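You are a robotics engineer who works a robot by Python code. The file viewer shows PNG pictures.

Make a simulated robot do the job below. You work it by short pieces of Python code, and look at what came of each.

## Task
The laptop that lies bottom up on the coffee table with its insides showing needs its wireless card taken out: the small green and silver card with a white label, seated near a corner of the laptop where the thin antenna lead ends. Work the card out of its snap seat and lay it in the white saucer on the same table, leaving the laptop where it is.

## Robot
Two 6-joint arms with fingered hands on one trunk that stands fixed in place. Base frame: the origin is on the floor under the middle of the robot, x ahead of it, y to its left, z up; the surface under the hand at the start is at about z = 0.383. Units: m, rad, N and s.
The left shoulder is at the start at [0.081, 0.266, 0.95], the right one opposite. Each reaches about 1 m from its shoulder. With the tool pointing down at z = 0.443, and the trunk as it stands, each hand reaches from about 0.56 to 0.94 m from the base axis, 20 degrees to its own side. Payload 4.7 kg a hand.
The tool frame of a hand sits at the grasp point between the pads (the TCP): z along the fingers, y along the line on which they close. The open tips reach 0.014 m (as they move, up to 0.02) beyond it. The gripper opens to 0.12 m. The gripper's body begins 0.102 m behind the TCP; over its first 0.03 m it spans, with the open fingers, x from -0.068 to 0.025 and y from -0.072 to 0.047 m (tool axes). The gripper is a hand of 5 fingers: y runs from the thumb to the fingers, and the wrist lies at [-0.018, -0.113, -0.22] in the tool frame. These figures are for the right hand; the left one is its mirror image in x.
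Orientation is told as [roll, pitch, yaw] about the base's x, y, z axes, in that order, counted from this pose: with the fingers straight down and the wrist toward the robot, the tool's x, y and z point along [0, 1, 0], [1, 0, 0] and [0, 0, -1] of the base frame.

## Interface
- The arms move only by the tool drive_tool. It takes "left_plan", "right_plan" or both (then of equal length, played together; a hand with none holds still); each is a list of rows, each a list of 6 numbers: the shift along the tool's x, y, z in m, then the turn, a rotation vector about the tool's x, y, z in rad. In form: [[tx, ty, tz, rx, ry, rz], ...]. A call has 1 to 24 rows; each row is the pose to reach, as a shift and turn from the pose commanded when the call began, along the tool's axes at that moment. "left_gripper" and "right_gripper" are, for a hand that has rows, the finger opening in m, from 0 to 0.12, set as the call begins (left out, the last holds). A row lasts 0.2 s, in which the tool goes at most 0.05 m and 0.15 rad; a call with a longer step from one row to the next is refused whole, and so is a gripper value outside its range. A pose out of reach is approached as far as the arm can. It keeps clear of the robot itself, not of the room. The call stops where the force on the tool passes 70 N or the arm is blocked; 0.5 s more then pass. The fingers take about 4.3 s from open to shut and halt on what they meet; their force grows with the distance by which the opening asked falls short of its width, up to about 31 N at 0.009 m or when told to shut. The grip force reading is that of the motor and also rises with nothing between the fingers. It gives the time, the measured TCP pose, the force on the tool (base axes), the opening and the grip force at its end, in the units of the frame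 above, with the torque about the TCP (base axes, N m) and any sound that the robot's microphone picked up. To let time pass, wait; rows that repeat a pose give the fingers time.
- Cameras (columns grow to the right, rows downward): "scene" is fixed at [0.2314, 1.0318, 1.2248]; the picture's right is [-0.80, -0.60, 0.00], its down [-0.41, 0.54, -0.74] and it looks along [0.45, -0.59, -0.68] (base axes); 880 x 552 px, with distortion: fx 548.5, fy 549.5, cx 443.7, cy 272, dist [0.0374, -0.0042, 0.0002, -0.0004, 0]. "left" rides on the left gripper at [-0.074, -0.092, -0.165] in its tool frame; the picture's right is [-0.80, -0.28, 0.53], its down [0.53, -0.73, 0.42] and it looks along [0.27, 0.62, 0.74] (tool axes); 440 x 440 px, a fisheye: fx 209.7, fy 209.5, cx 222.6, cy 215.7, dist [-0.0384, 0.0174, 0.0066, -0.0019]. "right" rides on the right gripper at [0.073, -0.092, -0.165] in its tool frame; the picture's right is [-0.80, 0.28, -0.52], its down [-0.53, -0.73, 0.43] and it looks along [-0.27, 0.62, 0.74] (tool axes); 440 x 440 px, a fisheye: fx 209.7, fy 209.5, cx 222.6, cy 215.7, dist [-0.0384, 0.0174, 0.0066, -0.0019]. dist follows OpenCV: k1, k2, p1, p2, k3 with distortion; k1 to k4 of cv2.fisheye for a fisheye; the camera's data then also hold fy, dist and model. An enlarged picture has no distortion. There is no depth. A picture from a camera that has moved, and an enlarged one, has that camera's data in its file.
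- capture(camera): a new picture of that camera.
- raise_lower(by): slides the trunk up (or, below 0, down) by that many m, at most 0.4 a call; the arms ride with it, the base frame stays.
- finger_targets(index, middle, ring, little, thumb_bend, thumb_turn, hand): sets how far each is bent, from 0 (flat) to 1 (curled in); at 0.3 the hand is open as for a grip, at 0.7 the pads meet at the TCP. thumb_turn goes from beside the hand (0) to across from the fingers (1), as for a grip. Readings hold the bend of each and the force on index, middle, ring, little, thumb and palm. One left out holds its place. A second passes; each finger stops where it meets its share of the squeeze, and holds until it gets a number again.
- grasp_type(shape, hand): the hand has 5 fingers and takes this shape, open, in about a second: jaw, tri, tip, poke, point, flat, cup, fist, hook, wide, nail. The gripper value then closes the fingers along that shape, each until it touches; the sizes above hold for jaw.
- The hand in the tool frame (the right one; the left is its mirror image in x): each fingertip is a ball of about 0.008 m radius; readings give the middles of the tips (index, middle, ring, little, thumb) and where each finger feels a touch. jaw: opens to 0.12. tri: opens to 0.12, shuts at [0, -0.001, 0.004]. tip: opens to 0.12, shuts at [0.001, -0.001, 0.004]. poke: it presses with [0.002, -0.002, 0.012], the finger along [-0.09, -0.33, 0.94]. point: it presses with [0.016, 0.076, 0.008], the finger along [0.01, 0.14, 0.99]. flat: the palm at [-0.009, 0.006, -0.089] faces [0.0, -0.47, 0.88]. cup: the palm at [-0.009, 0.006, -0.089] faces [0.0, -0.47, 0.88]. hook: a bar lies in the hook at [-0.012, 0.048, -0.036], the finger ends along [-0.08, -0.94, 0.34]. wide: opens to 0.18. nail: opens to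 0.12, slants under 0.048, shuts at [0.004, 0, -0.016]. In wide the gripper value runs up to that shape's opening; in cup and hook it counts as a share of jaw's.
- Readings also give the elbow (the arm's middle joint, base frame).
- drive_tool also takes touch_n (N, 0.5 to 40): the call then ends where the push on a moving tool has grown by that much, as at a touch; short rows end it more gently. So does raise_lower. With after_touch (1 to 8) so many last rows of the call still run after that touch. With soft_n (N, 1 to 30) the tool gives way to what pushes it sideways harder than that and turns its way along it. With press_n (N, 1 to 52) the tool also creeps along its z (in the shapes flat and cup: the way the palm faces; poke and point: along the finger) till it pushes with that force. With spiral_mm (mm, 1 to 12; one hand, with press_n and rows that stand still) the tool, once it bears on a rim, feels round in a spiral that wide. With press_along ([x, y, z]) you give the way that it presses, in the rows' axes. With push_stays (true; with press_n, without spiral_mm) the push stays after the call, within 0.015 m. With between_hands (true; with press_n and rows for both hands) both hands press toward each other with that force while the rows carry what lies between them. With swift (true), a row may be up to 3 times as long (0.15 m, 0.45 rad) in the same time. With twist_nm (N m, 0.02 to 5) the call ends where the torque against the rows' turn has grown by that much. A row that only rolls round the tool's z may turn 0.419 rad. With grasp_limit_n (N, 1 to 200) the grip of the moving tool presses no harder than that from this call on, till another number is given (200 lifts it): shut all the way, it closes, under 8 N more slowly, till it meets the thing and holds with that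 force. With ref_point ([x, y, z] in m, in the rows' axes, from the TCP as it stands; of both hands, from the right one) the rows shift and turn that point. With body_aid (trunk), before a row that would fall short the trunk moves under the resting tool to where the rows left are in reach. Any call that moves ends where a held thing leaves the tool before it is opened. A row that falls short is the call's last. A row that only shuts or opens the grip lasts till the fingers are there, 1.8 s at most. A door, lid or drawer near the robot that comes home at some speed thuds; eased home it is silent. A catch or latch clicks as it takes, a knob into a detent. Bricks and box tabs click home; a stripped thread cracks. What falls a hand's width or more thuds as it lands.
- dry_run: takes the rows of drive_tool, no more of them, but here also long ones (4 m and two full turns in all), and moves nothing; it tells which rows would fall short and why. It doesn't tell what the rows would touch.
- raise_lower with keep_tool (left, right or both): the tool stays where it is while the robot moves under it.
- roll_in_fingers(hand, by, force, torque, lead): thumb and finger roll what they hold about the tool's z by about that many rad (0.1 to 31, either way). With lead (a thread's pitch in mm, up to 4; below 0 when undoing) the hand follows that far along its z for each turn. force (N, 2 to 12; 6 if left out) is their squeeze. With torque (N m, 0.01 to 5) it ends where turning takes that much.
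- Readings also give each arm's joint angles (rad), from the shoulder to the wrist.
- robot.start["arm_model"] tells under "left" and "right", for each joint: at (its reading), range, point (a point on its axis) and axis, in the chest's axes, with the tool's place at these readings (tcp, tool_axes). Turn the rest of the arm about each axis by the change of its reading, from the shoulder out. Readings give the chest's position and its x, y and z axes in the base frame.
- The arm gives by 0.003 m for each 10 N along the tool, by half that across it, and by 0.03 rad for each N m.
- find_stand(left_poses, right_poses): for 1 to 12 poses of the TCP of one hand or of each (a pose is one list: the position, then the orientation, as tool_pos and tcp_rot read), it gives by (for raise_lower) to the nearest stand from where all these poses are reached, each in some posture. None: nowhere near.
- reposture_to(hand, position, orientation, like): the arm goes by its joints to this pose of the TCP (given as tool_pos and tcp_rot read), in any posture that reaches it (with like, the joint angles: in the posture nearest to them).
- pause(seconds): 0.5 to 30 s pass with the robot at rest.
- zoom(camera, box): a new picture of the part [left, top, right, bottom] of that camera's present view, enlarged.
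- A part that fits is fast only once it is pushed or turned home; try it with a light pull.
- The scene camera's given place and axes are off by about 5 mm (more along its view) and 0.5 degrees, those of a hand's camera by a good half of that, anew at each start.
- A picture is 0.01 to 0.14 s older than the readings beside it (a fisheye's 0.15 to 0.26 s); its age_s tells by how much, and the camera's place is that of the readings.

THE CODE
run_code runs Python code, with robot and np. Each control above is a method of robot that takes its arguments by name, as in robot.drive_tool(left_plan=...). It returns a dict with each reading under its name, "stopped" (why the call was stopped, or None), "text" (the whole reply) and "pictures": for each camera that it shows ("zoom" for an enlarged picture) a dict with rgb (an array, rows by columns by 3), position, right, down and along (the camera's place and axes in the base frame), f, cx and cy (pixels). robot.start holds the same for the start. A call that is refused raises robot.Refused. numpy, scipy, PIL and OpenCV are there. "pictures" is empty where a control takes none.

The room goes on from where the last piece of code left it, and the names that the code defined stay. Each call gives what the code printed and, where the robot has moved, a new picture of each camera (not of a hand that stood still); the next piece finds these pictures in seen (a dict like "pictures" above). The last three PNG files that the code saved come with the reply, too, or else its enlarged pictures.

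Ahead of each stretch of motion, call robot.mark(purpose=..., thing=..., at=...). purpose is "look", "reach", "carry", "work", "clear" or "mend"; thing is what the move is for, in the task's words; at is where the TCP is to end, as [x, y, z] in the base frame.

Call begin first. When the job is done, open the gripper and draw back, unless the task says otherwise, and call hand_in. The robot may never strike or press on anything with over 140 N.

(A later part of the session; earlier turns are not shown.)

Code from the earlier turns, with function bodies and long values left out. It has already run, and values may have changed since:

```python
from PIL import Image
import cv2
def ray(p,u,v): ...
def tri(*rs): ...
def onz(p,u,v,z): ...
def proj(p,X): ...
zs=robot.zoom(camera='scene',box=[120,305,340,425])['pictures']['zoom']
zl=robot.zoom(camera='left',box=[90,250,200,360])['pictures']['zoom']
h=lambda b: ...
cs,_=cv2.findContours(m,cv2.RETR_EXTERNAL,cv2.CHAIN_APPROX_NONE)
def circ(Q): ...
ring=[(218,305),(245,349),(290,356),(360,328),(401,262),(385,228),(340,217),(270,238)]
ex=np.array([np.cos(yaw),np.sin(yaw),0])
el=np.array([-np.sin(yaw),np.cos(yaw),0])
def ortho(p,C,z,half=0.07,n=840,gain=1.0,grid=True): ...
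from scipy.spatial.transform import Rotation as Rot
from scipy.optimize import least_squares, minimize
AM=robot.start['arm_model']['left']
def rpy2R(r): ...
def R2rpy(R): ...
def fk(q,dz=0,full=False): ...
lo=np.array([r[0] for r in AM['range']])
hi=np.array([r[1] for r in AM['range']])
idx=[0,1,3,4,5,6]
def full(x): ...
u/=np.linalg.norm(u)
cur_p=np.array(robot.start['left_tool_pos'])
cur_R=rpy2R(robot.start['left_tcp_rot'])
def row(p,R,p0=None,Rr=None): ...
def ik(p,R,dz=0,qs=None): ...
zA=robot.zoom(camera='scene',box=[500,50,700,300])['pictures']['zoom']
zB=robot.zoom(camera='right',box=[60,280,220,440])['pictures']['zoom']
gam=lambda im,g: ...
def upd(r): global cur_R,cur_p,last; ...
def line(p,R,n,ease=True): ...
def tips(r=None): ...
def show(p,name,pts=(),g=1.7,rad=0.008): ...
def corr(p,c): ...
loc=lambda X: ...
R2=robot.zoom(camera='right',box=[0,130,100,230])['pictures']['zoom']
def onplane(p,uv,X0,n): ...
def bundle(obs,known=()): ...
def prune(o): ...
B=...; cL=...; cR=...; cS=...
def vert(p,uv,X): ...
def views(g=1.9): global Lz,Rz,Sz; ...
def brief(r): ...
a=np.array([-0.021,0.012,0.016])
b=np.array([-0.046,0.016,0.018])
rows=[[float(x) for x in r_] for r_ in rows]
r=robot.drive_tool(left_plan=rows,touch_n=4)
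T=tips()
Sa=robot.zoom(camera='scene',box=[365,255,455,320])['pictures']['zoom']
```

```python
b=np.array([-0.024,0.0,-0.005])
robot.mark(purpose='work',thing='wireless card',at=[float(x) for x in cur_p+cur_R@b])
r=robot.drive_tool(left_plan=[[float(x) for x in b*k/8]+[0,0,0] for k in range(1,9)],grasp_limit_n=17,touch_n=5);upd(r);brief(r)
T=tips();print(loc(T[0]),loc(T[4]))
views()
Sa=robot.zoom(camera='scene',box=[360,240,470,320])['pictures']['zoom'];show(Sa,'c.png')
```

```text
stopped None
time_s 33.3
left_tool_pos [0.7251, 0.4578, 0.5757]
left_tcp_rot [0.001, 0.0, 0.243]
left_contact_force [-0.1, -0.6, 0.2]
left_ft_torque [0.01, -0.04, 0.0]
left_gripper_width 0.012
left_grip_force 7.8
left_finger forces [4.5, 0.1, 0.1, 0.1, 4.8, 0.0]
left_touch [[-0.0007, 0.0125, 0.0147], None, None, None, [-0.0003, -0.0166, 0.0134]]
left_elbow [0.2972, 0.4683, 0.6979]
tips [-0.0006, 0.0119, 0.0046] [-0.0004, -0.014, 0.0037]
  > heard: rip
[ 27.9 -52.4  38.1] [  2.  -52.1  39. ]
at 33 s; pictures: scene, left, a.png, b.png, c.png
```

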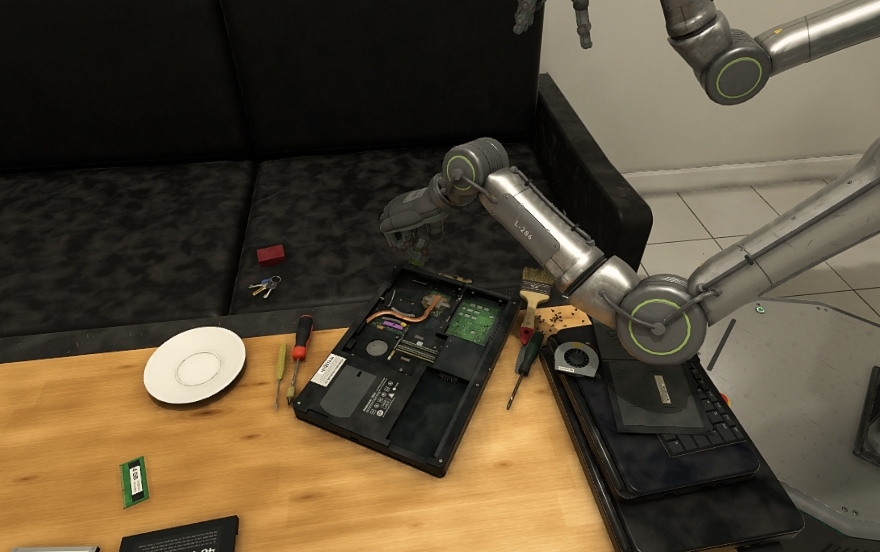

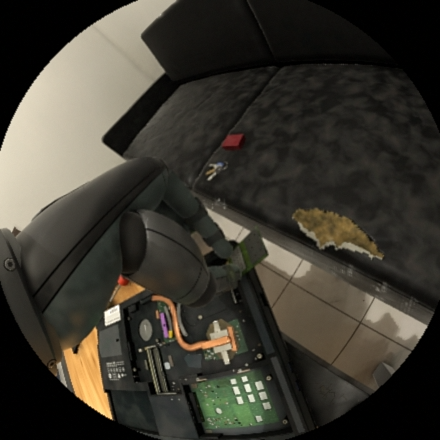

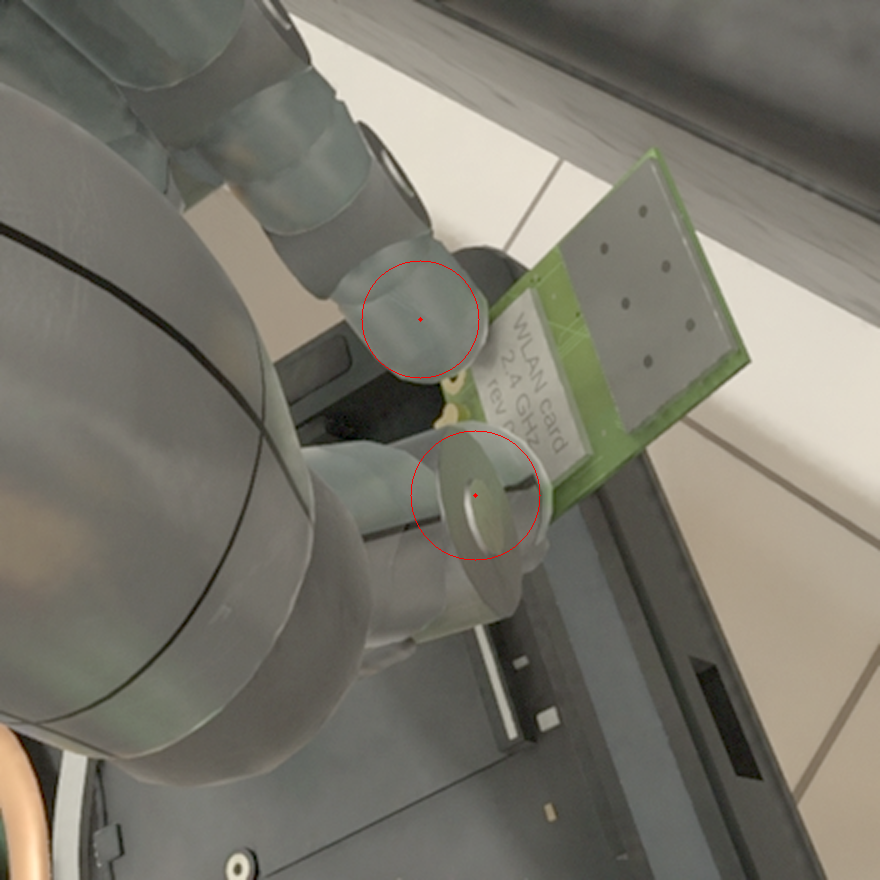

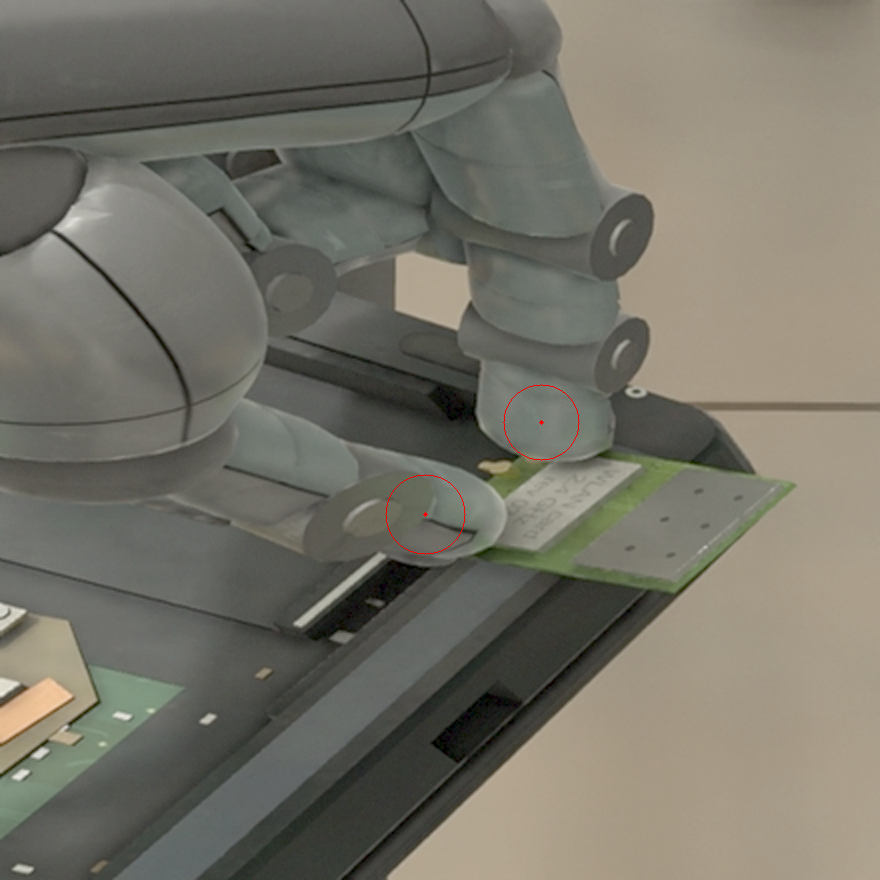

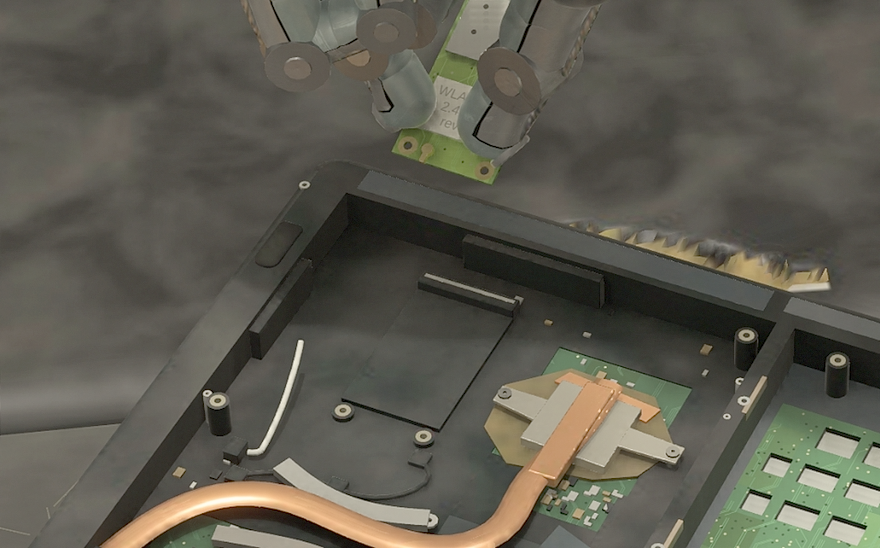

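```python
Lc=corr(Lz,cL);Sc=corr(Sa,cS)
o2=[(Lc,k,h(v),1) for k,v in {'d1':(643,211),'d4':(604,248),'d3':(690,325),'d6':(648,361),'c4':(654,149),'c3':(747,359),'lab1':(530,287),'lab2':(586,454),'holeL':(454,379)}.items()]+[(Sc,k,v,1) for k,v in {'holeL':(408,146),'holeR':(484,170),'c1':(392,151),'c2':(492,182),'lab1':(441,77)}.items()]
Rc0=np.array([ex,el,[0,0,1]]).T
def rs(x): 
    Rm=Rot.from_rotvec(x[3:]).as_matrix()@Rc0
    return np.concatenate([proj(p,x[:3]+Rm@(loc(B[k])/1000))-uv for p,k,uv,s in o2])
s=least_squares(rs,np.r_[cur_p,-0.3,0,0]);Rcard=Rot.from_rotvec(s.x[3:]).as_matrix()@Rc0
ct=cur_R.T@(s.x[:3]-cur_p);Rct=cur_R.T@Rcard;print(np.std(s.fun),ct,Rct)
corners_t=np.array([ct+Rct@[a,b,-0.0012] for a in(-.015,.015) for b in(-.0257,.0257)]);print(corners_t)
Zs=corr(zs,cS)
for z in (0.525,0.53,0.535): print(z,circ(np.array([onz(Zs,u_,v_,z) for u_,v_ in max(cs,key=cv2.contourArea)[::5,0]])))
for z in (0.515,0.52): print(z,circ(np.array([onz(Zs,u_,v_,z) for u_,v_ in ring])))
Zl=corr(zl,cL);R2c=corr(R2,cR)
for z in (0.52,0.525,0.53,0.535,0.54):
    cc,rr,_=circ(np.array([onz(Zs,u_,v_,z) for u_,v_ in max(cs,key=cv2.contourArea)[::5,0]]))
    print(z,[round(np.linalg.norm(onz(Zl,*h(p_),z)[:2]-cc)-rr,4) for p_ in [(415,200),(425,255),(470,285),(520,265)]],[round(np.linalg.norm(onz(R2c,*h(p_),z)[:2]-cc)-rr,4) for p_ in [(10,380),(100,420),(142,462),(60,498)]])
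q=np.array(last['left_joint angles']);print(fk(q,0.06)[0]-cur_p,last['chest position'])
```

```text
1.890198077444571 [-0.0172 -0.0033  0.0061] [[-0.0563  0.9114  0.4077]
 [ 0.9983  0.0467  0.0334]
 [ 0.0114  0.4089 -0.9125]]
[[-0.0402 -0.0195 -0.0034]
 [ 0.0066 -0.0171  0.0176]
 [-0.0419  0.0104 -0.0031]
 [ 0.0049  0.0128  0.0179]]
0.525 (array([0.8765, 0.8263]), np.float64(0.07554089100705197), np.float64(0.00035865779041815987))
0.53 (array([0.8719, 0.8278]), np.float64(0.07499982448580382), np.float64(0.00035608888078003485))
0.535 (array([0.8673, 0.8292]), np.float64(0.0744587579645661), np.float64(0.00035351997114190984))
0.515 (array([0.8729, 0.8272]), np.float64(0.034330482942888194), np.float64(0.0005428542674886534))
0.52 (array([0.8683, 0.8286]), np.float64(0.034088061357378775), np.float64(0.0005390209514103557))
0.52 [np.float64(0.0164), np.float64(0.0158), np.float64(0.0102), np.float64(0.0034)] [np.float64(0.0096), np.float64(-0.0027), np.float64(-0.0128), np.float64(-0.0133)]
0.525 [np.float64(0.008), np.float64(0.0082), np.float64(0.0055), np.float64(0.002)] [np.float64(0.0045), np.float64(-0.0026), np.float64(-0.0068), np.float64(-0.0063)]
0.53 [np.float64(-0.0005), np.float64(0.0008), np.float64(0.0014), np.float64(0.0014)] [np.float64(0.0001), np.float64(-0.0015), np.float64(-0.0003), np.float64(0.001)]
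0.535 [np.float64(-0.009), np.float64(-0.0064), np.float64(-0.002), np.float64(0.0016)] [np.float64(-0.0035), np.float64(0.0006), np.float64(0.0066), np.float64(0.0086)]
0.54 [np.float64(-0.0174), np.float64(-0.0133), np.float64(-0.0046), np.float64(0.0025)] [np.float64(-0.0061), np.float64(0.0036), np.float64(0.0137), np.float64(0.0163)]
[-0.0021 -0.0026  0.0043] [0.0058, 0.0023, 1.0065]
at 33 s; pictures: none, as the robot has not moved
```

```python
S=np.array([0.872,0.828]);off=np.array([0.002,0.0026,-0.0043])
def sz(xy):
    r_=np.linalg.norm(np.atleast_2d(xy)[:,:2]-S,axis=1);return 0.516+np.clip((r_-0.031)/0.044,0,1)*0.014
def st(x):
    p,R,J=fk(full(x),x[6],True);p=p+off;return p,R,J,p+R@ct,p+corners_t@R.T,(R@Rct)[2,2]
sol={}
for d in (0.008,0.015,0.022,0.03):
    cons=[{'type':'eq','fun':lambda x:np.min(st(x)[4][:,2]-sz(st(x)[4]))-0.002},{'type':'ineq','fun':lambda x:d-np.linalg.norm(st(x)[3][:2]-S)},{'type':'ineq','fun':lambda x:st(x)[2][3,2]-0.695}]
    bd=list(zip(lo[idx],hi[idx]))+[(-0.42,0.1)];bd[2]=(0.40,2)
    r_=minimize(lambda x:-st(x)[5],np.array([1.15,0.95,0.45,0.2,-0.6,0.3,-0.24]),bounds=bd,constraints=cons,method='SLSQP',options={'maxiter':300})
    p,R,J,cc,co,nz=st(r_.x);sol[d]=r_.x
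    print(d,r_.success,'tilt',np.degrees(np.arccos(nz)).round(1),'tcp',p,R2rpy(R),'q',r_.x,'elbow',J[3],'wrist',J[5],'card',cc,'\n',np.c_[np.linalg.norm(co[:,:2]-S,axis=1),co[:,2]])
AML=AM;AM=robot.start['arm_model']['right'];qr=np.array(AM['at']);pr,Rr_,Jr=fk(qr,0.06,True);print(Jr)
for dz in (0.0,-0.1,-0.2,-0.25):
    q,e=ik(pr,Rr_,dz,qr);print(dz,q,round(e,4),fk(q,dz,True)[2][[3,4,5]].tolist())
AM=AML
```

```text
0.008 True tilt 26.7 tcp [0.8623 0.832  0.5483] [ 0.7101 -0.4049  0.0226] q [ 0.9688  0.8295  0.4     0.2773 -0.3536 -0.3895 -0.1514] elbow [0.4109 0.5229 0.695 ] wrist [0.6886 0.6953 0.6722] card [0.8657 0.823  0.5324] 
 [[0.0339 0.5189]
 [0.03   0.5333]
 [0.0312 0.5295]
 [0.0206 0.5438]]
0.015 True tilt 21.1 tcp [0.8572 0.8291 0.5473] [ 0.6165 -0.3476  0.0889] q [ 1.0262  0.8554  0.4     0.3289 -0.506  -0.4077 -0.176 ] elbow [0.4167 0.5252 0.695 ] wrist [0.6945 0.6989 0.6916] card [0.8601 0.8189 0.5321] 
 [[0.0416 0.5214]
 [0.0326 0.5315]
 [0.0337 0.5304]
 [0.0169 0.5405]]
0.022 True tilt 17.5 tcp [0.8521 0.8257 0.5475] [ 0.5738 -0.2986  0.1128] q [ 1.0652  0.8717  0.4     0.3501 -0.6071 -0.4282 -0.1925] elbow [0.4198 0.5263 0.695 ] wrist [0.6972 0.7005 0.7046] card [0.8544 0.8148 0.5327] 
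 [[0.0487 0.5236]
 [0.0364 0.5318]
 [0.0372 0.5313]
 [0.0144 0.5394]]
0.03 True tilt 14.2 tcp [0.8461 0.8216 0.5483] [ 0.5402 -0.2513  0.1284] q [ 1.1012  0.8859  0.4     0.3616 -0.6992 -0.4449 -0.2075] elbow [0.4223 0.5269 0.695 ] wrist [0.6988 0.7014 0.7163] card [0.8479 0.8102 0.5338] 
 [[0.0568 0.5262]
 [0.0419 0.5327]
 [0.0422 0.5325]
 [0.0151 0.539 ]]
[[ 0.0703 -0.1921  1.0072]
 [ 0.0902 -0.264   1.019 ]
 [ 0.1819 -0.2045  0.9523]
 [ 0.4106 -0.0571  0.8243]
 [ 0.4827 -0.0131  0.8936]
 [ 0.5878  0.0491  1.0787]
 [ 0.6211  0.0492  1.0348]]
0.0 [ 1.2253 -0.2899  0.      1.4924 -0.3039 -2.0071  0.3531] 0.0132 [[0.43614684362884737, -0.06297382780315575, 0.805484012184847], [0.5021308546107793, -0.01663964973757163, 0.879181681747746], [0.5905728149393158, 0.05262966852261237, 1.0703647859998402]]
-0.1 [ 1.4743 -0.1668  0.      1.2791 -0.1025 -2.0071  0.4575] 0.0427 [[0.47517436410009806, -0.07956677762652864, 0.8054523032321255], [0.5381318071214107, -0.028246280871041855, 0.8784910392826375], [0.6152791525941018, 0.060034680699661724, 1.0667088218183784]]
-0.2 [ 1.772  -0.046   0.      0.9552  0.0956 -2.0071  0.5197] 0.0427 [[0.4792671093219811, -0.08844221176165672, 0.8370717708061433], [0.5458754104933919, -0.03630746277413096, 0.9061904560626267], [0.6277303650029622, 0.06472194776969707, 1.0858122317016274]]
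-0.25 [ 1.8985 -0.0016  0.      0.8217  0.1525 -2.0071  0.5233] 0.0323 [[0.4669922958455578, -0.09003734356909053, 0.8426460060040014], [0.5351596697637258, -0.039341910931400784, 0.9113138559502367], [0.6194173202378365, 0.06267663635576397, 1.0892577308138722]]
at 33 s; pictures: none, as the robot has not moved
```

```python
thumb_t=np.array([[-0.006,-0.018,0.014],[0.006,-0.018,0.014],[0,-0.016,0.0155],[-0.008,-0.025,0.004],[-0.012,-0.037,-0.016]])
allp=np.vstack([corners_t,thumb_t])
def gaps(x):
    p,R=st(x)[:2];X=p+allp@R.T;return X[:,2]-sz(X)
for d in (0.010,0.016,0.022):
    cons=[{'type':'ineq','fun':lambda x:gaps(x)-0.001},{'type':'ineq','fun':lambda x:d-np.linalg.norm(st(x)[3][:2]-S)},{'type':'ineq','fun':lambda x:st(x)[2][3,2]-0.69}]
    bd=list(zip(lo[idx],hi[idx]))+[(-0.17,0.1)];bd[2]=(0.36,2)
    r_=minimize(lambda x:20*st(x)[3][2]-0.5*st(x)[5],sol[0.015],bounds=bd,constraints=cons,method='SLSQP',options={'maxiter':300,'ftol':1e-9})
    p,R,J,cc,co,nz=st(r_.x);sol[d]=r_.x
    print(d,r_.success,'tilt',np.degrees(np.arccos(nz)).round(1),'tcp',p,R2rpy(R),'q',r_.x,'elbow',J[3],'wrist',J[5],'card',cc,'cam',p+R@[-0.074,-0.092,-0.165],'\n',gaps(r_.x))
print('armrest',tri(ray(corr(zA,cS),488,362),ray(corr(zB,cR),*h((533,500)))),tri(ray(corr(zA,cS),552,352),ray(corr(zB,cR),*h((562,630)))),tri(ray(corr(zA,cS),505,304),ray(corr(zB,cR),*h((726,469)))))
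x=sol[0.016];pF,RF=st(x)[:2];drop=0.06-x[6];pH=pF+[0,0,drop];print(pH,drop)
rows=line(pH,RF,24)
print(robot.dry_run(left_plan=rows)['text'])
q=np.array(last['left_joint angles'])
for rw in rows[::3]+rows[-1:]:
    q,e=ik(cur_p+cur_R@rw[:3]-off,cur_R@Rot.from_rotvec(rw[3:]).as_matrix(),0.06,q);print(q,round(e,4),fk(q,0.06,True)[2][3])
```

```text
0.01 True tilt 26.0 tcp [0.8548 0.8398 0.5389] [ 0.4498 -0.4871  0.334 ] q [ 1.0134  0.8383  0.36    0.0847 -0.4285  0.0643 -0.17  ] elbow [0.4177 0.5212 0.693 ] wrist [0.6931 0.6974 0.6723] card [0.862  0.8288 0.5258] cam [0.7719 0.6646 0.5987] 
 [0.001  0.0014 0.0141 0.0165 0.001  0.0038 0.003  0.0042 0.0078]
0.016 True tilt 25.3 tcp [0.8533 0.8392 0.5388] [ 0.4359 -0.4744  0.3475] q [ 1.0177  0.8403  0.36    0.0974 -0.4487  0.0595 -0.17  ] elbow [0.418  0.5214 0.6949] wrist [0.6935 0.6977 0.6756] card [0.8604 0.828  0.5258] cam [0.7721 0.6643 0.602 ] 
 [0.001  0.001  0.0143 0.016  0.001  0.0033 0.0027 0.0039 0.0079]
0.022 True tilt 25.3 tcp [0.8533 0.8392 0.5388] [ 0.4359 -0.4744  0.3475] q [ 1.0177  0.8403  0.36    0.0974 -0.4487  0.0595 -0.17  ] elbow [0.418  0.5214 0.6949] wrist [0.6935 0.6977 0.6756] card [0.8604 0.828  0.5258] cam [0.7721 0.6643 0.602 ] 
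 [0.001  0.001  0.0143 0.016  0.001  0.0033 0.0027 0.0039 0.0079]
armrest (array([0.4897, 0.0829, 0.5496]), [0.001381934567318181, 0.0013819345673181929]) (array([0.448 , 0.0347, 0.551 ]), [0.0020528872810003035, 0.002052887281000362]) (array([ 0.518 , -0.0269,  0.5441]), [0.0009852936660929789, 0.0009852936660930396])
[0.8533 0.8392 0.7688] 0.22999999999330314
every row is in reach
left fingertips at the last pose, as now bent (base frame): [[0.864, 0.845, 0.77], [0.828, 0.81, 0.828], [0.814, 0.82, 0.84], [0.804, 0.827, 0.85], [0.842, 0.837, 0.76]]
[ 0.4715  0.5348  0.      1.5124  0.3334 -1.3597  0.3366] 0.0 [0.2981 0.4652 0.6996]
[ 0.4862  0.5709  0.      1.4892  0.3285 -1.3352  0.3296] 0.0 [0.3018 0.4774 0.7105]
[ 0.517   0.6344  0.      1.4321  0.3156 -1.2785  0.3117] 0.0 [0.309  0.4979 0.7318]
[ 0.5643  0.7054  0.      1.3311  0.2911 -1.1848  0.2804] 0.0 [0.3197 0.5187 0.7602]
[ 0.6316  0.7667  0.      1.1797  0.2536 -1.0531  0.2364] 0.0 [0.335  0.5336 0.7924]
[ 0.7228  0.8091  0.      0.9772  0.2059 -0.8878  0.1843] 0.0 [0.3562 0.5395 0.8275]
[ 0.8385  0.832   0.      0.7296  0.1547 -0.7001  0.13  ] 0.0 [0.3824 0.5363 0.8664]
[ 0.9673  0.8399  0.      0.463   0.1106 -0.5152  0.0787] 0.0 [0.4088 0.5263 0.9083]
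[ 1.0177  0.8403  0.      0.36    0.0974 -0.4487  0.0595] 0.0 [0.418  0.5214 0.9249]
at 33 s; pictures: scene
```

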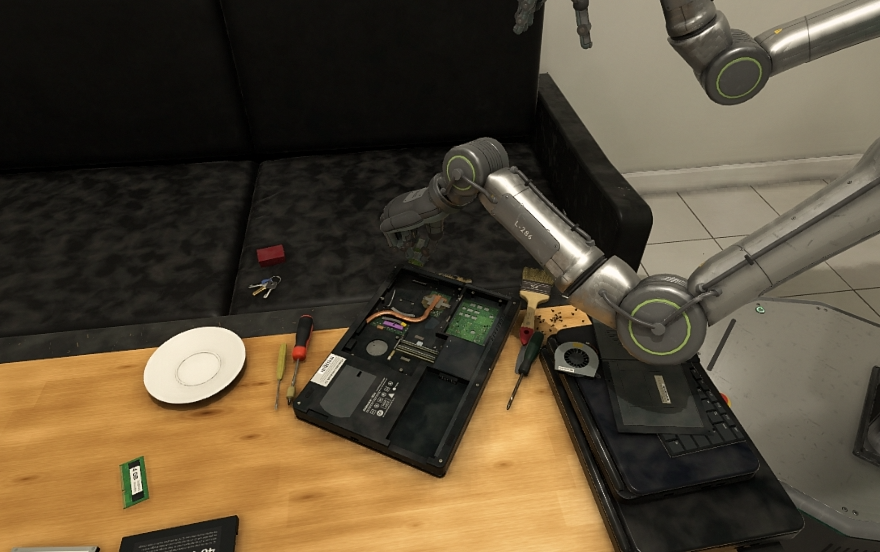

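```python
pF=pF-0.002*np.r_[u,0];pH=pF+[0,0,drop]
ctrl=np.array([0.70,0.68,0.64]);rv=Rot.from_matrix(cur_R.T@RF).as_rotvec()
s_=np.arange(1,25)/24;s_=s_*s_*(3-2*s_)
rows=[[float(v) for v in np.r_[cur_R.T@((1-k)**2*cur_p+2*k*(1-k)*ctrl+k*k*pH-cur_p),rv*k]] for k in s_]
d_=robot.dry_run(left_plan=rows)['text'];print(d_[:60])
assert d_.startswith('every row')
robot.mark(purpose='carry',thing='wireless card',at=[float(v) for v in pF])
r=robot.drive_tool(left_plan=rows);upd(r);brief(r);print(r['chest position'],r['left_joint angles'])
if r['stopped'] is None and np.linalg.norm(cur_p-pH)<0.012 and r['left_finger forces'][0]>1 and abs(r['chest position'][2]-1.007)<0.01:
    r=robot.raise_lower(by=-0.19);upd(r);brief(r);print(r['chest position'],r['right_elbow'],r['right_contact_force'])
    pic=robot.capture(camera='left')['pictures']['left']
    Lz=robot.zoom(camera='left',box=[150,190,320,360])['pictures']['zoom'];show(Lz,'a.png',g=1)
    Sz=robot.zoom(camera='scene',box=[120,290,320,420])['pictures']['zoom'];show(Sz,'b.png',g=1.2)
```

```text
every row is in reach
left fingertips at the last pose, as n
stopped None
time_s 38.7
left_tool_pos [0.8526, 0.8426, 0.7674]
left_tcp_rot [0.438, -0.475, 0.348]
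left_contact_force [-0.7, 0.3, 0.4]
left_ft_torque [-0.05, -0.02, -0.02]
left_gripper_width 0.0124
left_grip_force 7.9
left_finger forces [4.3, 0.0, 0.0, 0.0, 4.5, 0.1]
left_touch [[-0.0004, 0.0134, 0.0142], None, None, None, [-0.0002, -0.0171, 0.0137]]
left_elbow [0.4141, 0.5276, 0.9202]
tips [-0.0009, 0.011, 0.0043] [-0.0002, -0.0152, 0.0031]
[0.0056, 0.0019, 1.0072] [1.007, 0.843, 0.0, 0.382, 0.089, -0.457, 0.072]
stopped None
time_s 41.4
left_tool_pos [0.8535, 0.8415, 0.5803]
left_tcp_rot [0.44, -0.475, 0.348]
left_contact_force [0.3, 1.1, -0.3]
left_ft_torque [0.02, 0.0, -0.02]
left_gripper_width 0.0124
left_grip_force 7.4
left_finger forces [4.3, 0.0, 0.0, 0.2, 4.5, 0.0]
left_touch [[-0.001, 0.0132, 0.0141], None, None, None, [0.0002, -0.0163, 0.013]]
left_elbow [0.42, 0.524, 0.7339]
tips [-0.0009, 0.011, 0.0043] [-0.0002, -0.0152, 0.0031]
[0.0045, 0.0021, 0.8162] [0.4089, -0.0539, 0.6343] [0.1, 0.3, 1.2]
at 41 s; pictures: scene, right, left, a.png, b.png
```

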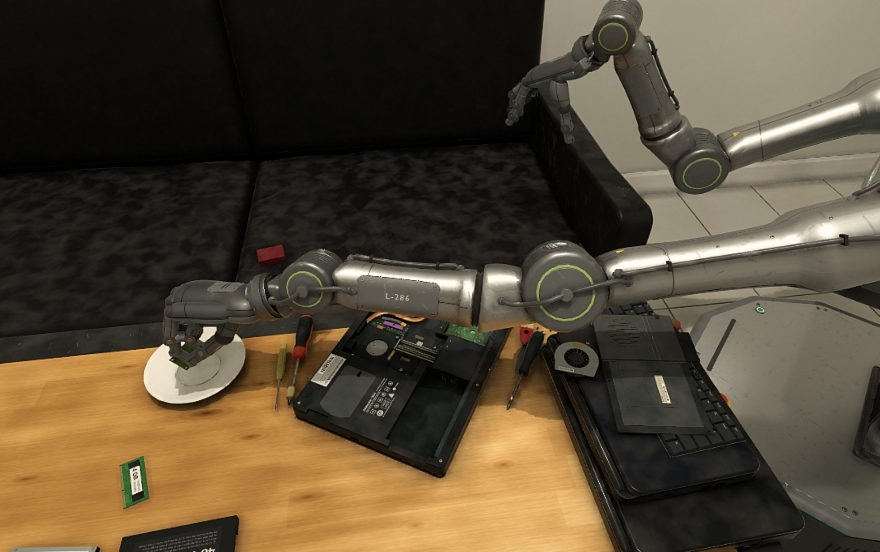

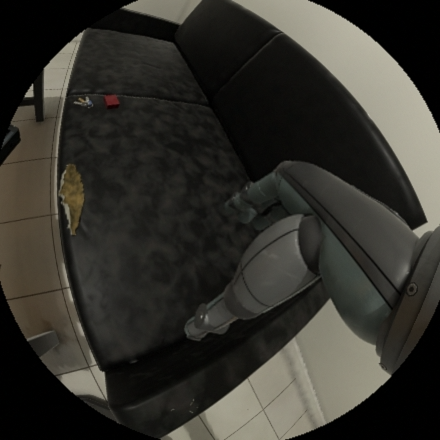

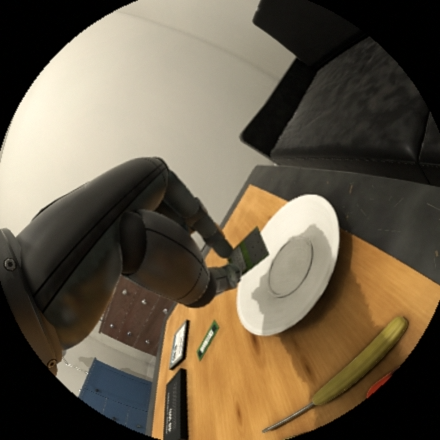

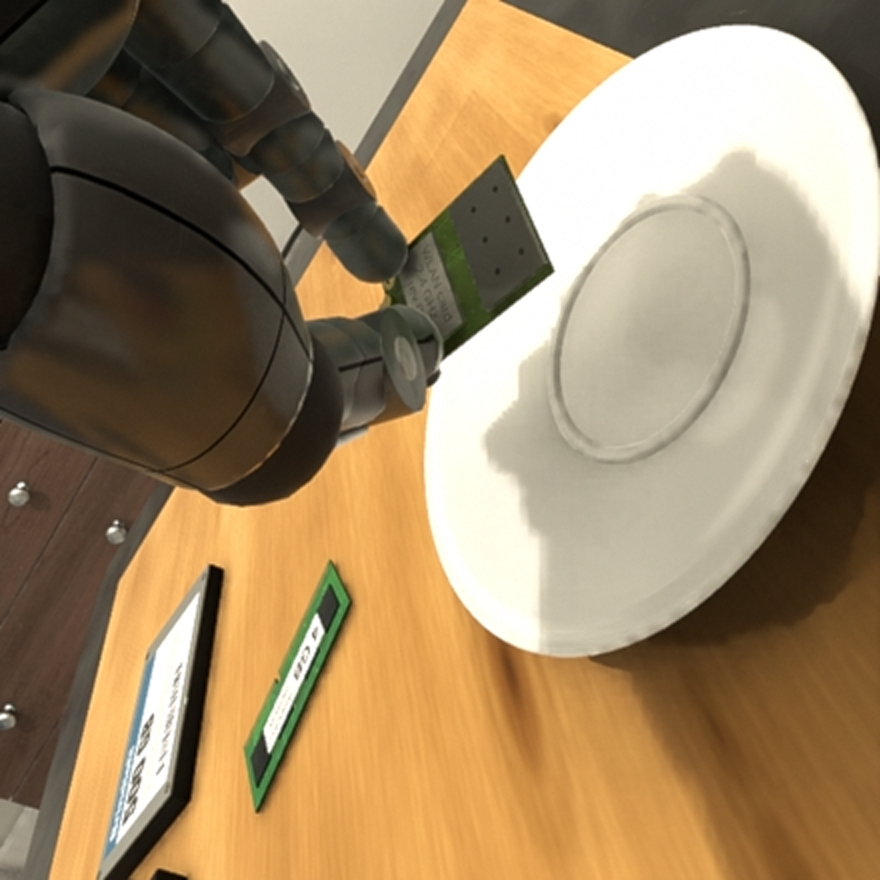

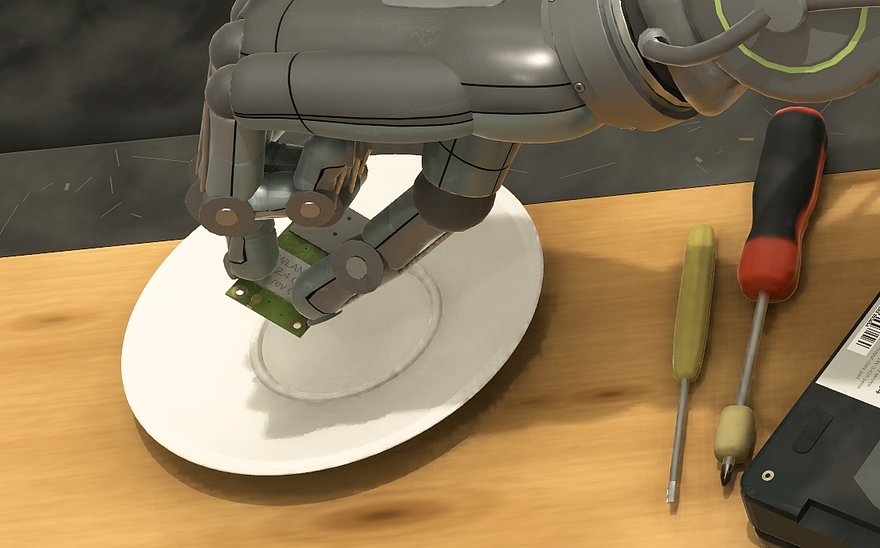

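```python
Lc=corr(Lz,cL)
ringL=[(690,197),(735,218),(749,275),(728,365),(672,445),(615,463),(568,443),(548,380),(570,290),(620,228)]
rimL=[(745,25),(835,65),(425,470),(470,612),(560,657),(635,57),(560,125)]
for z in (0.512,0.517,0.522): print(z,circ(np.array([onz(Lc,*h(p_),z) for p_ in ringL])))
for z in (0.525,0.53,0.535): print(z,circ(np.array([onz(Lc,*h(p_),z) for p_ in rimL])))
print(cur_p+allp@cur_R.T)
robot.mark(purpose='carry',thing='wireless card',at=[float(cur_p[0]),float(cur_p[1]),0.538])
r=robot.raise_lower(by=-0.042,touch_n=2.0);upd(r);brief(r);print(r['chest position'],r['right_elbow'],r['right_contact_force'])
Lz=robot.zoom(camera='left',box=[180,205,290,315])['pictures']['zoom'];show(Lz,'a.png',g=1)
Sz=robot.zoom(camera='scene',box=[135,320,275,410])['pictures']['zoom'];show(Sz,'b.png',g=1.2)
```

```text
0.512 (array([0.8734, 0.8332]), np.float64(0.035794323291471836), np.float64(0.0005899689752201185))
0.517 (array([0.8696, 0.8269]), np.float64(0.03439166765462924), np.float64(0.000566850133108619))
0.522 (array([0.8658, 0.8207]), np.float64(0.03298901201775381), np.float64(0.000543731290997189))
0.525 (array([0.8755, 0.8349]), np.float64(0.07930774721900342), np.float64(0.0007104710652815302))
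0.53 (array([0.8712, 0.8279]), np.float64(0.07584739290739373), np.float64(0.000679471803541936))
0.535 (array([0.8669, 0.8208]), np.float64(0.07238703859579516), np.float64(0.0006484725418023463))
[[0.8561 0.8022 0.5589]
 [0.8402 0.851  0.5608]
 [0.8821 0.8101 0.5717]
 [0.8662 0.8589 0.5736]
 [0.8448 0.8389 0.5585]
 [0.8389 0.8483 0.5631]
 [0.8439 0.845  0.5605]
 [0.8375 0.8298 0.5626]
 [0.8246 0.8122 0.5717]]
stopped None
time_s 44.8
left_tool_pos [0.8523, 0.8409, 0.537]
left_tcp_rot [0.44, -0.475, 0.348]
left_contact_force [0.0, 0.0, 1.9]
left_ft_torque [0.02, -0.01, 0.01]
left_gripper_width 0.0124
left_grip_force 8.2
left_finger forces [5.0, 0.0, 0.1, 0.1, 6.1, 0.0]
left_touch [[-0.0008, 0.0132, 0.0148], None, None, None, [0.0004, -0.0164, 0.0126]]
left_elbow [0.4169, 0.523, 0.6904]
tips [-0.0012, 0.0112, 0.0044] [0.0001, -0.0144, 0.0033]
[0.0034, 0.0023, 0.776] [0.411, -0.0564, 0.5954] [0.1, 0.2, 0.5]
at 45 s; pictures: scene, right, left, a.png, b.png
```

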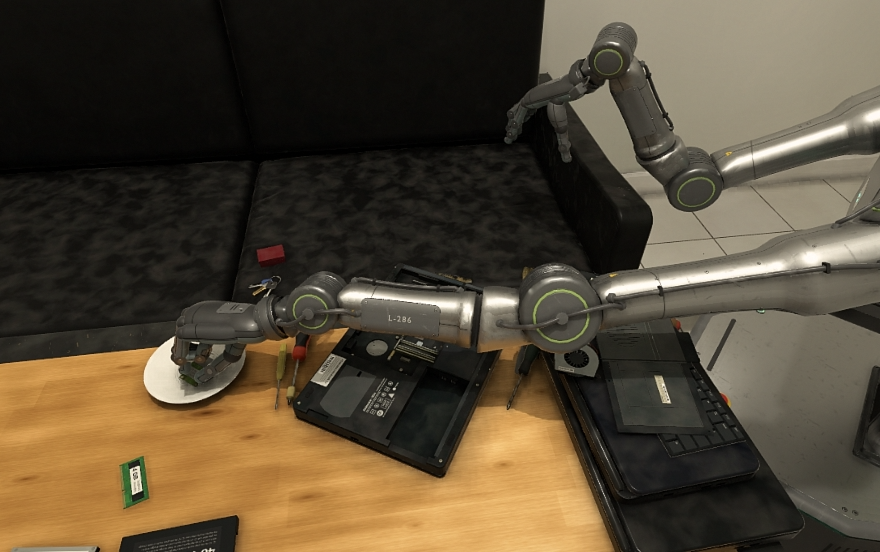

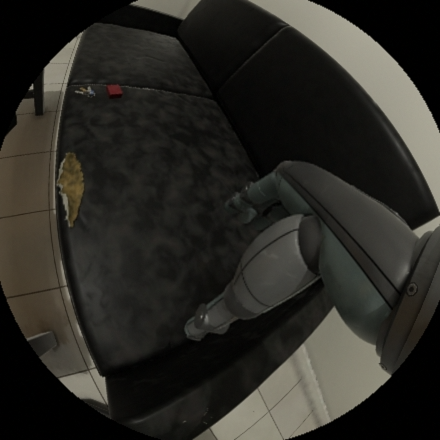

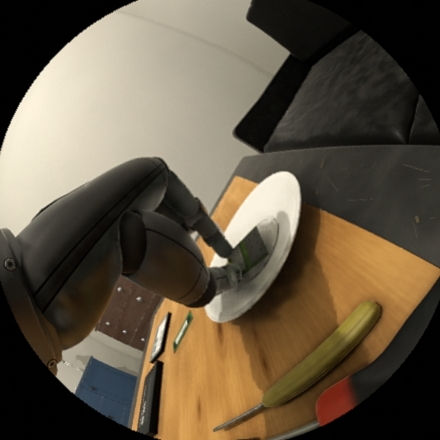

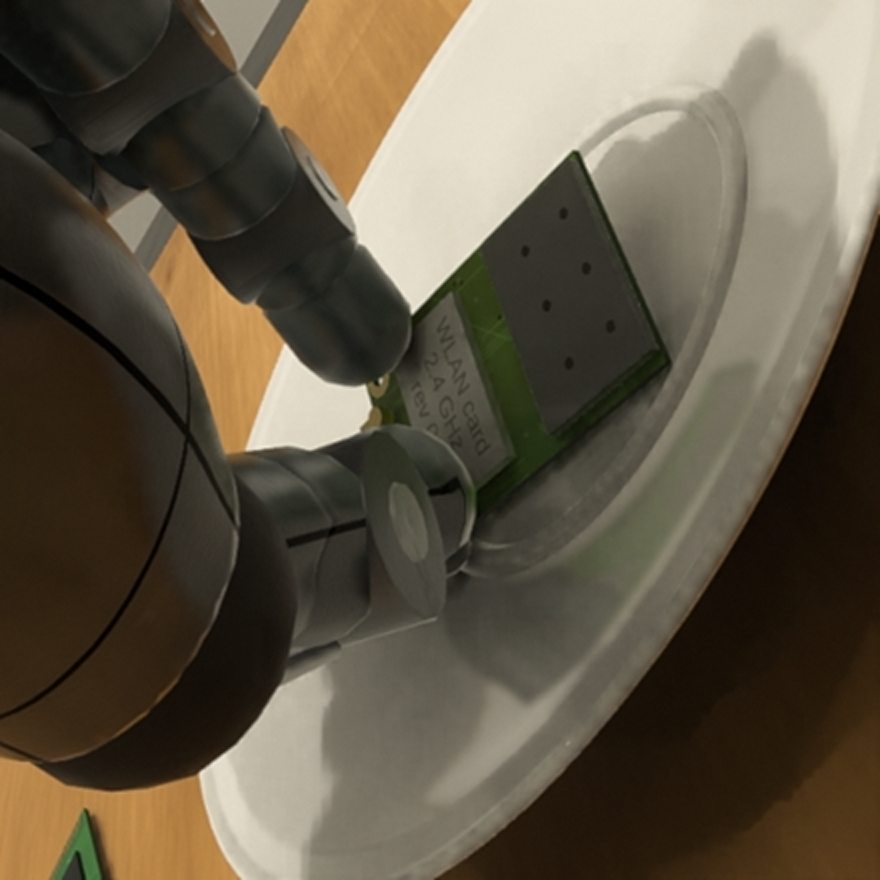

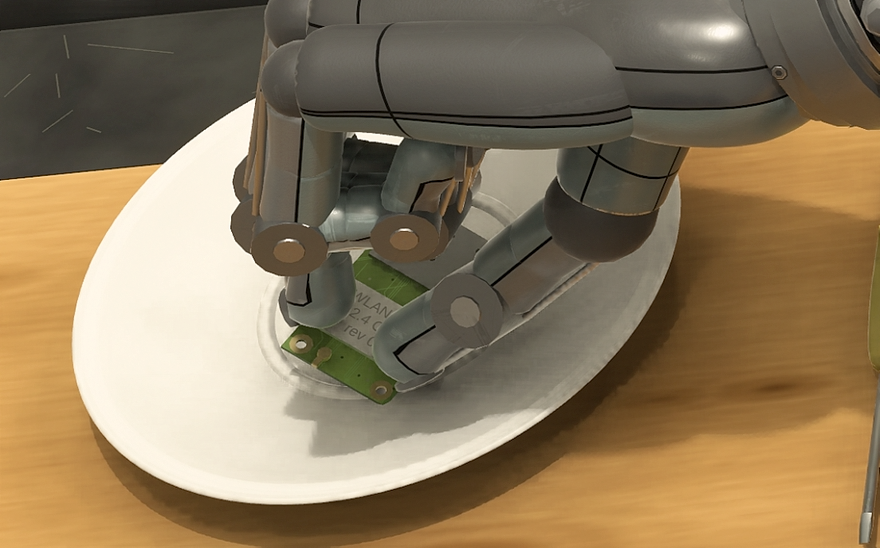

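```python
robot.mark(purpose='clear',thing='wireless card',at=[float(v) for v in cur_p+[0,0,0.014]])
rows=[row(cur_p+[0,0,z],cur_R) for z in (0.0025,0.005,0.0075,0.0095,0.0115,0.014)]
r=robot.drive_tool(left_plan=rows,left_gripper=0.034);upd(r);brief(r)
Lz=robot.zoom(camera='left',box=[180,205,290,315])['pictures']['zoom'];show(Lz,'a.png',g=1)
Sz=robot.zoom(camera='scene',box=[135,320,275,410])['pictures']['zoom'];show(Sz,'b.png',g=1.2)
```

```text
stopped None
time_s 47.0
left_tool_pos [0.8506, 0.8389, 0.5509]
left_tcp_rot [0.441, -0.475, 0.349]
left_contact_force [-0.8, 0.5, -0.3]
left_ft_torque [-0.03, 0.02, 0.02]
left_gripper_width 0.0347
left_grip_force 0.2
left_finger forces [0.1, 0.0, 0.1, 0.1, 0.0, 0.1]
left_elbow [0.4085, 0.5324, 0.6871]
tips [-0.0001, 0.0263, 0.0045] [-0.0004, -0.0259, 0.0028]
at 47 s; pictures: scene, left, a.png, b.png
```

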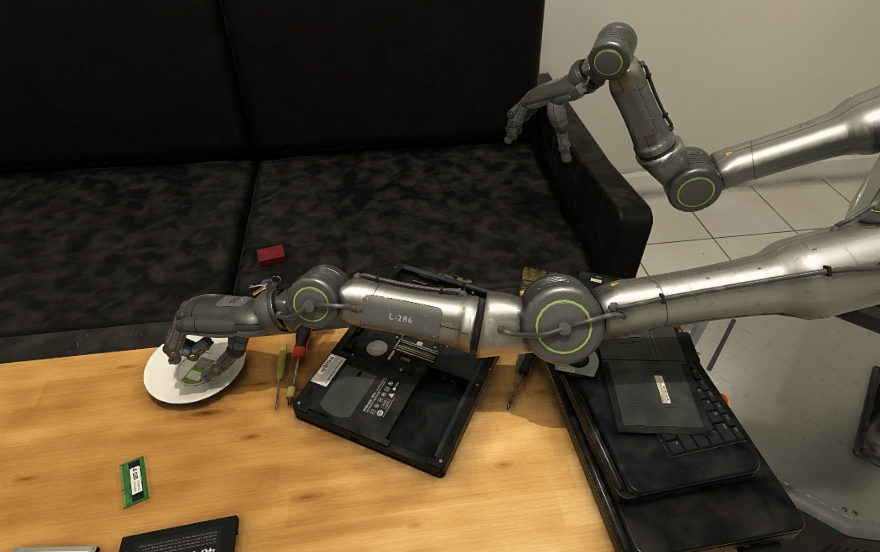

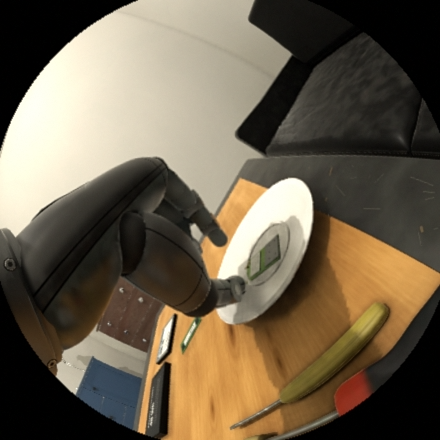

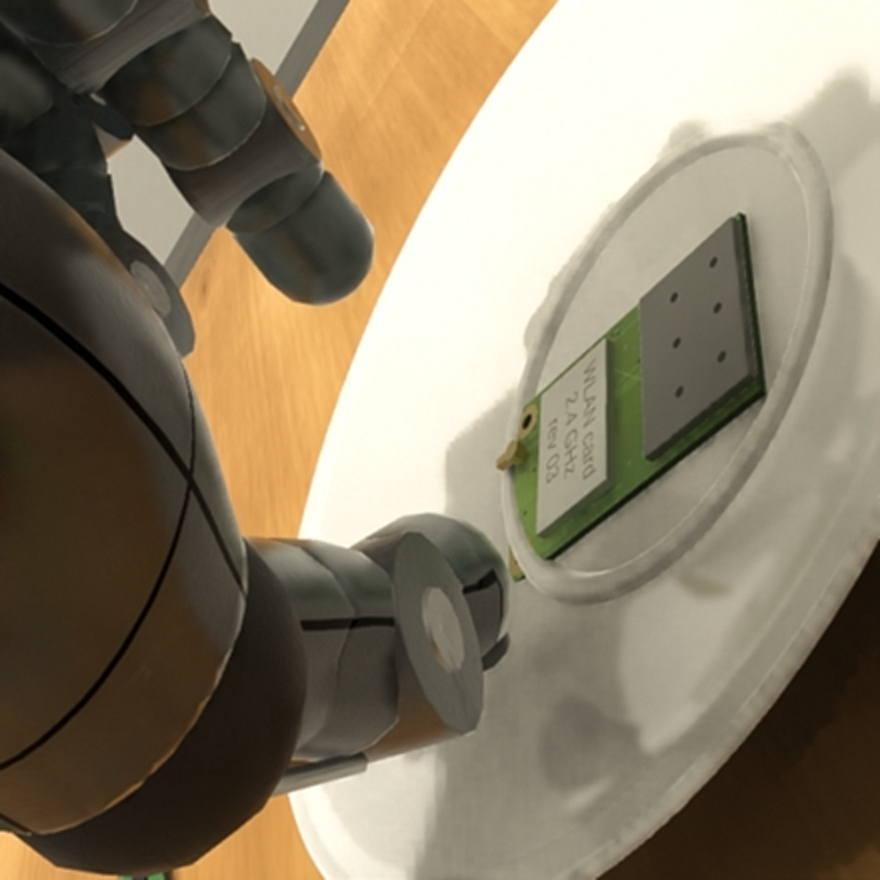

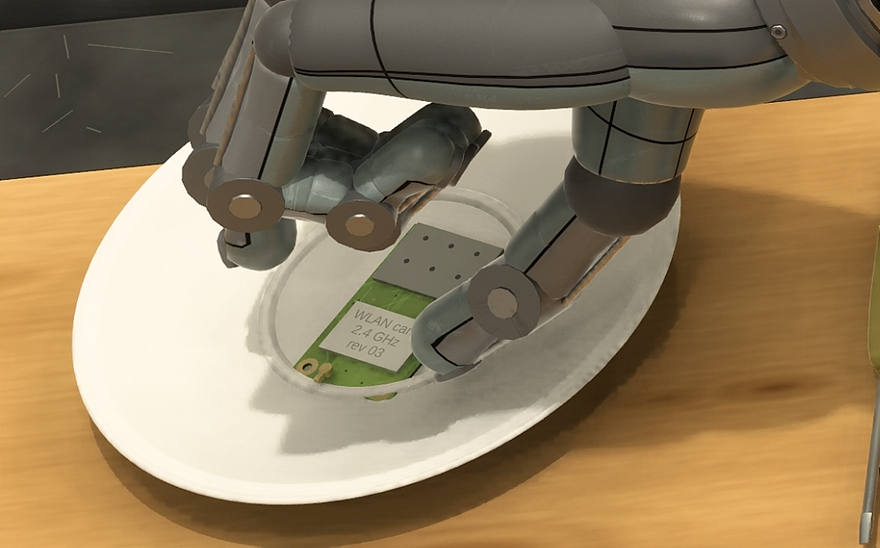

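```python
end=cur_p+np.r_[-0.09*u,0.19]
robot.mark(purpose='clear',thing='wireless card',at=[float(v) for v in end])
r=robot.raise_lower(by=0.17);upd(r)
r=robot.drive_tool(left_plan=line(end,rpy2R([0.25,-0.3,0.35]),10),left_gripper=0.09);upd(r);brief(r)
Sz=robot.zoom(camera='scene',box=[120,305,340,425])['pictures']['zoom'];show(Sz,'a.png',g=1)
Sy=robot.zoom(camera='scene',box=[270,240,560,490])['pictures']['zoom'];show(Sy,'b.png',g=1.2)
now=robot.capture(camera='scene')['pictures']['scene']['rgb']
Image.fromarray(np.clip(3*np.abs(now.astype(int)-robot.start['pictures']['scene']['rgb']),0,255).astype(np.uint8)).save('c.png')
```

```text
stopped None
time_s 52.9
left_tool_pos [0.776, 0.787, 0.7412]
left_tcp_rot [0.251, -0.299, 0.349]
left_contact_force [0.2, 0.6, -0.7]
left_ft_torque [0.01, 0.0, 0.01]
left_gripper_width 0.0907
left_grip_force 0.0
left_finger forces [0.1, 0.0, 0.0, 0.0, 0.1, 0.0]
left_elbow [0.3254, 0.5921, 0.82]
tips [-0.0002, 0.0524, 0.0054] [-0.0002, -0.055, 0.0029]
at 53 s; pictures: scene, right, left, a.png, b.png, c.png
```

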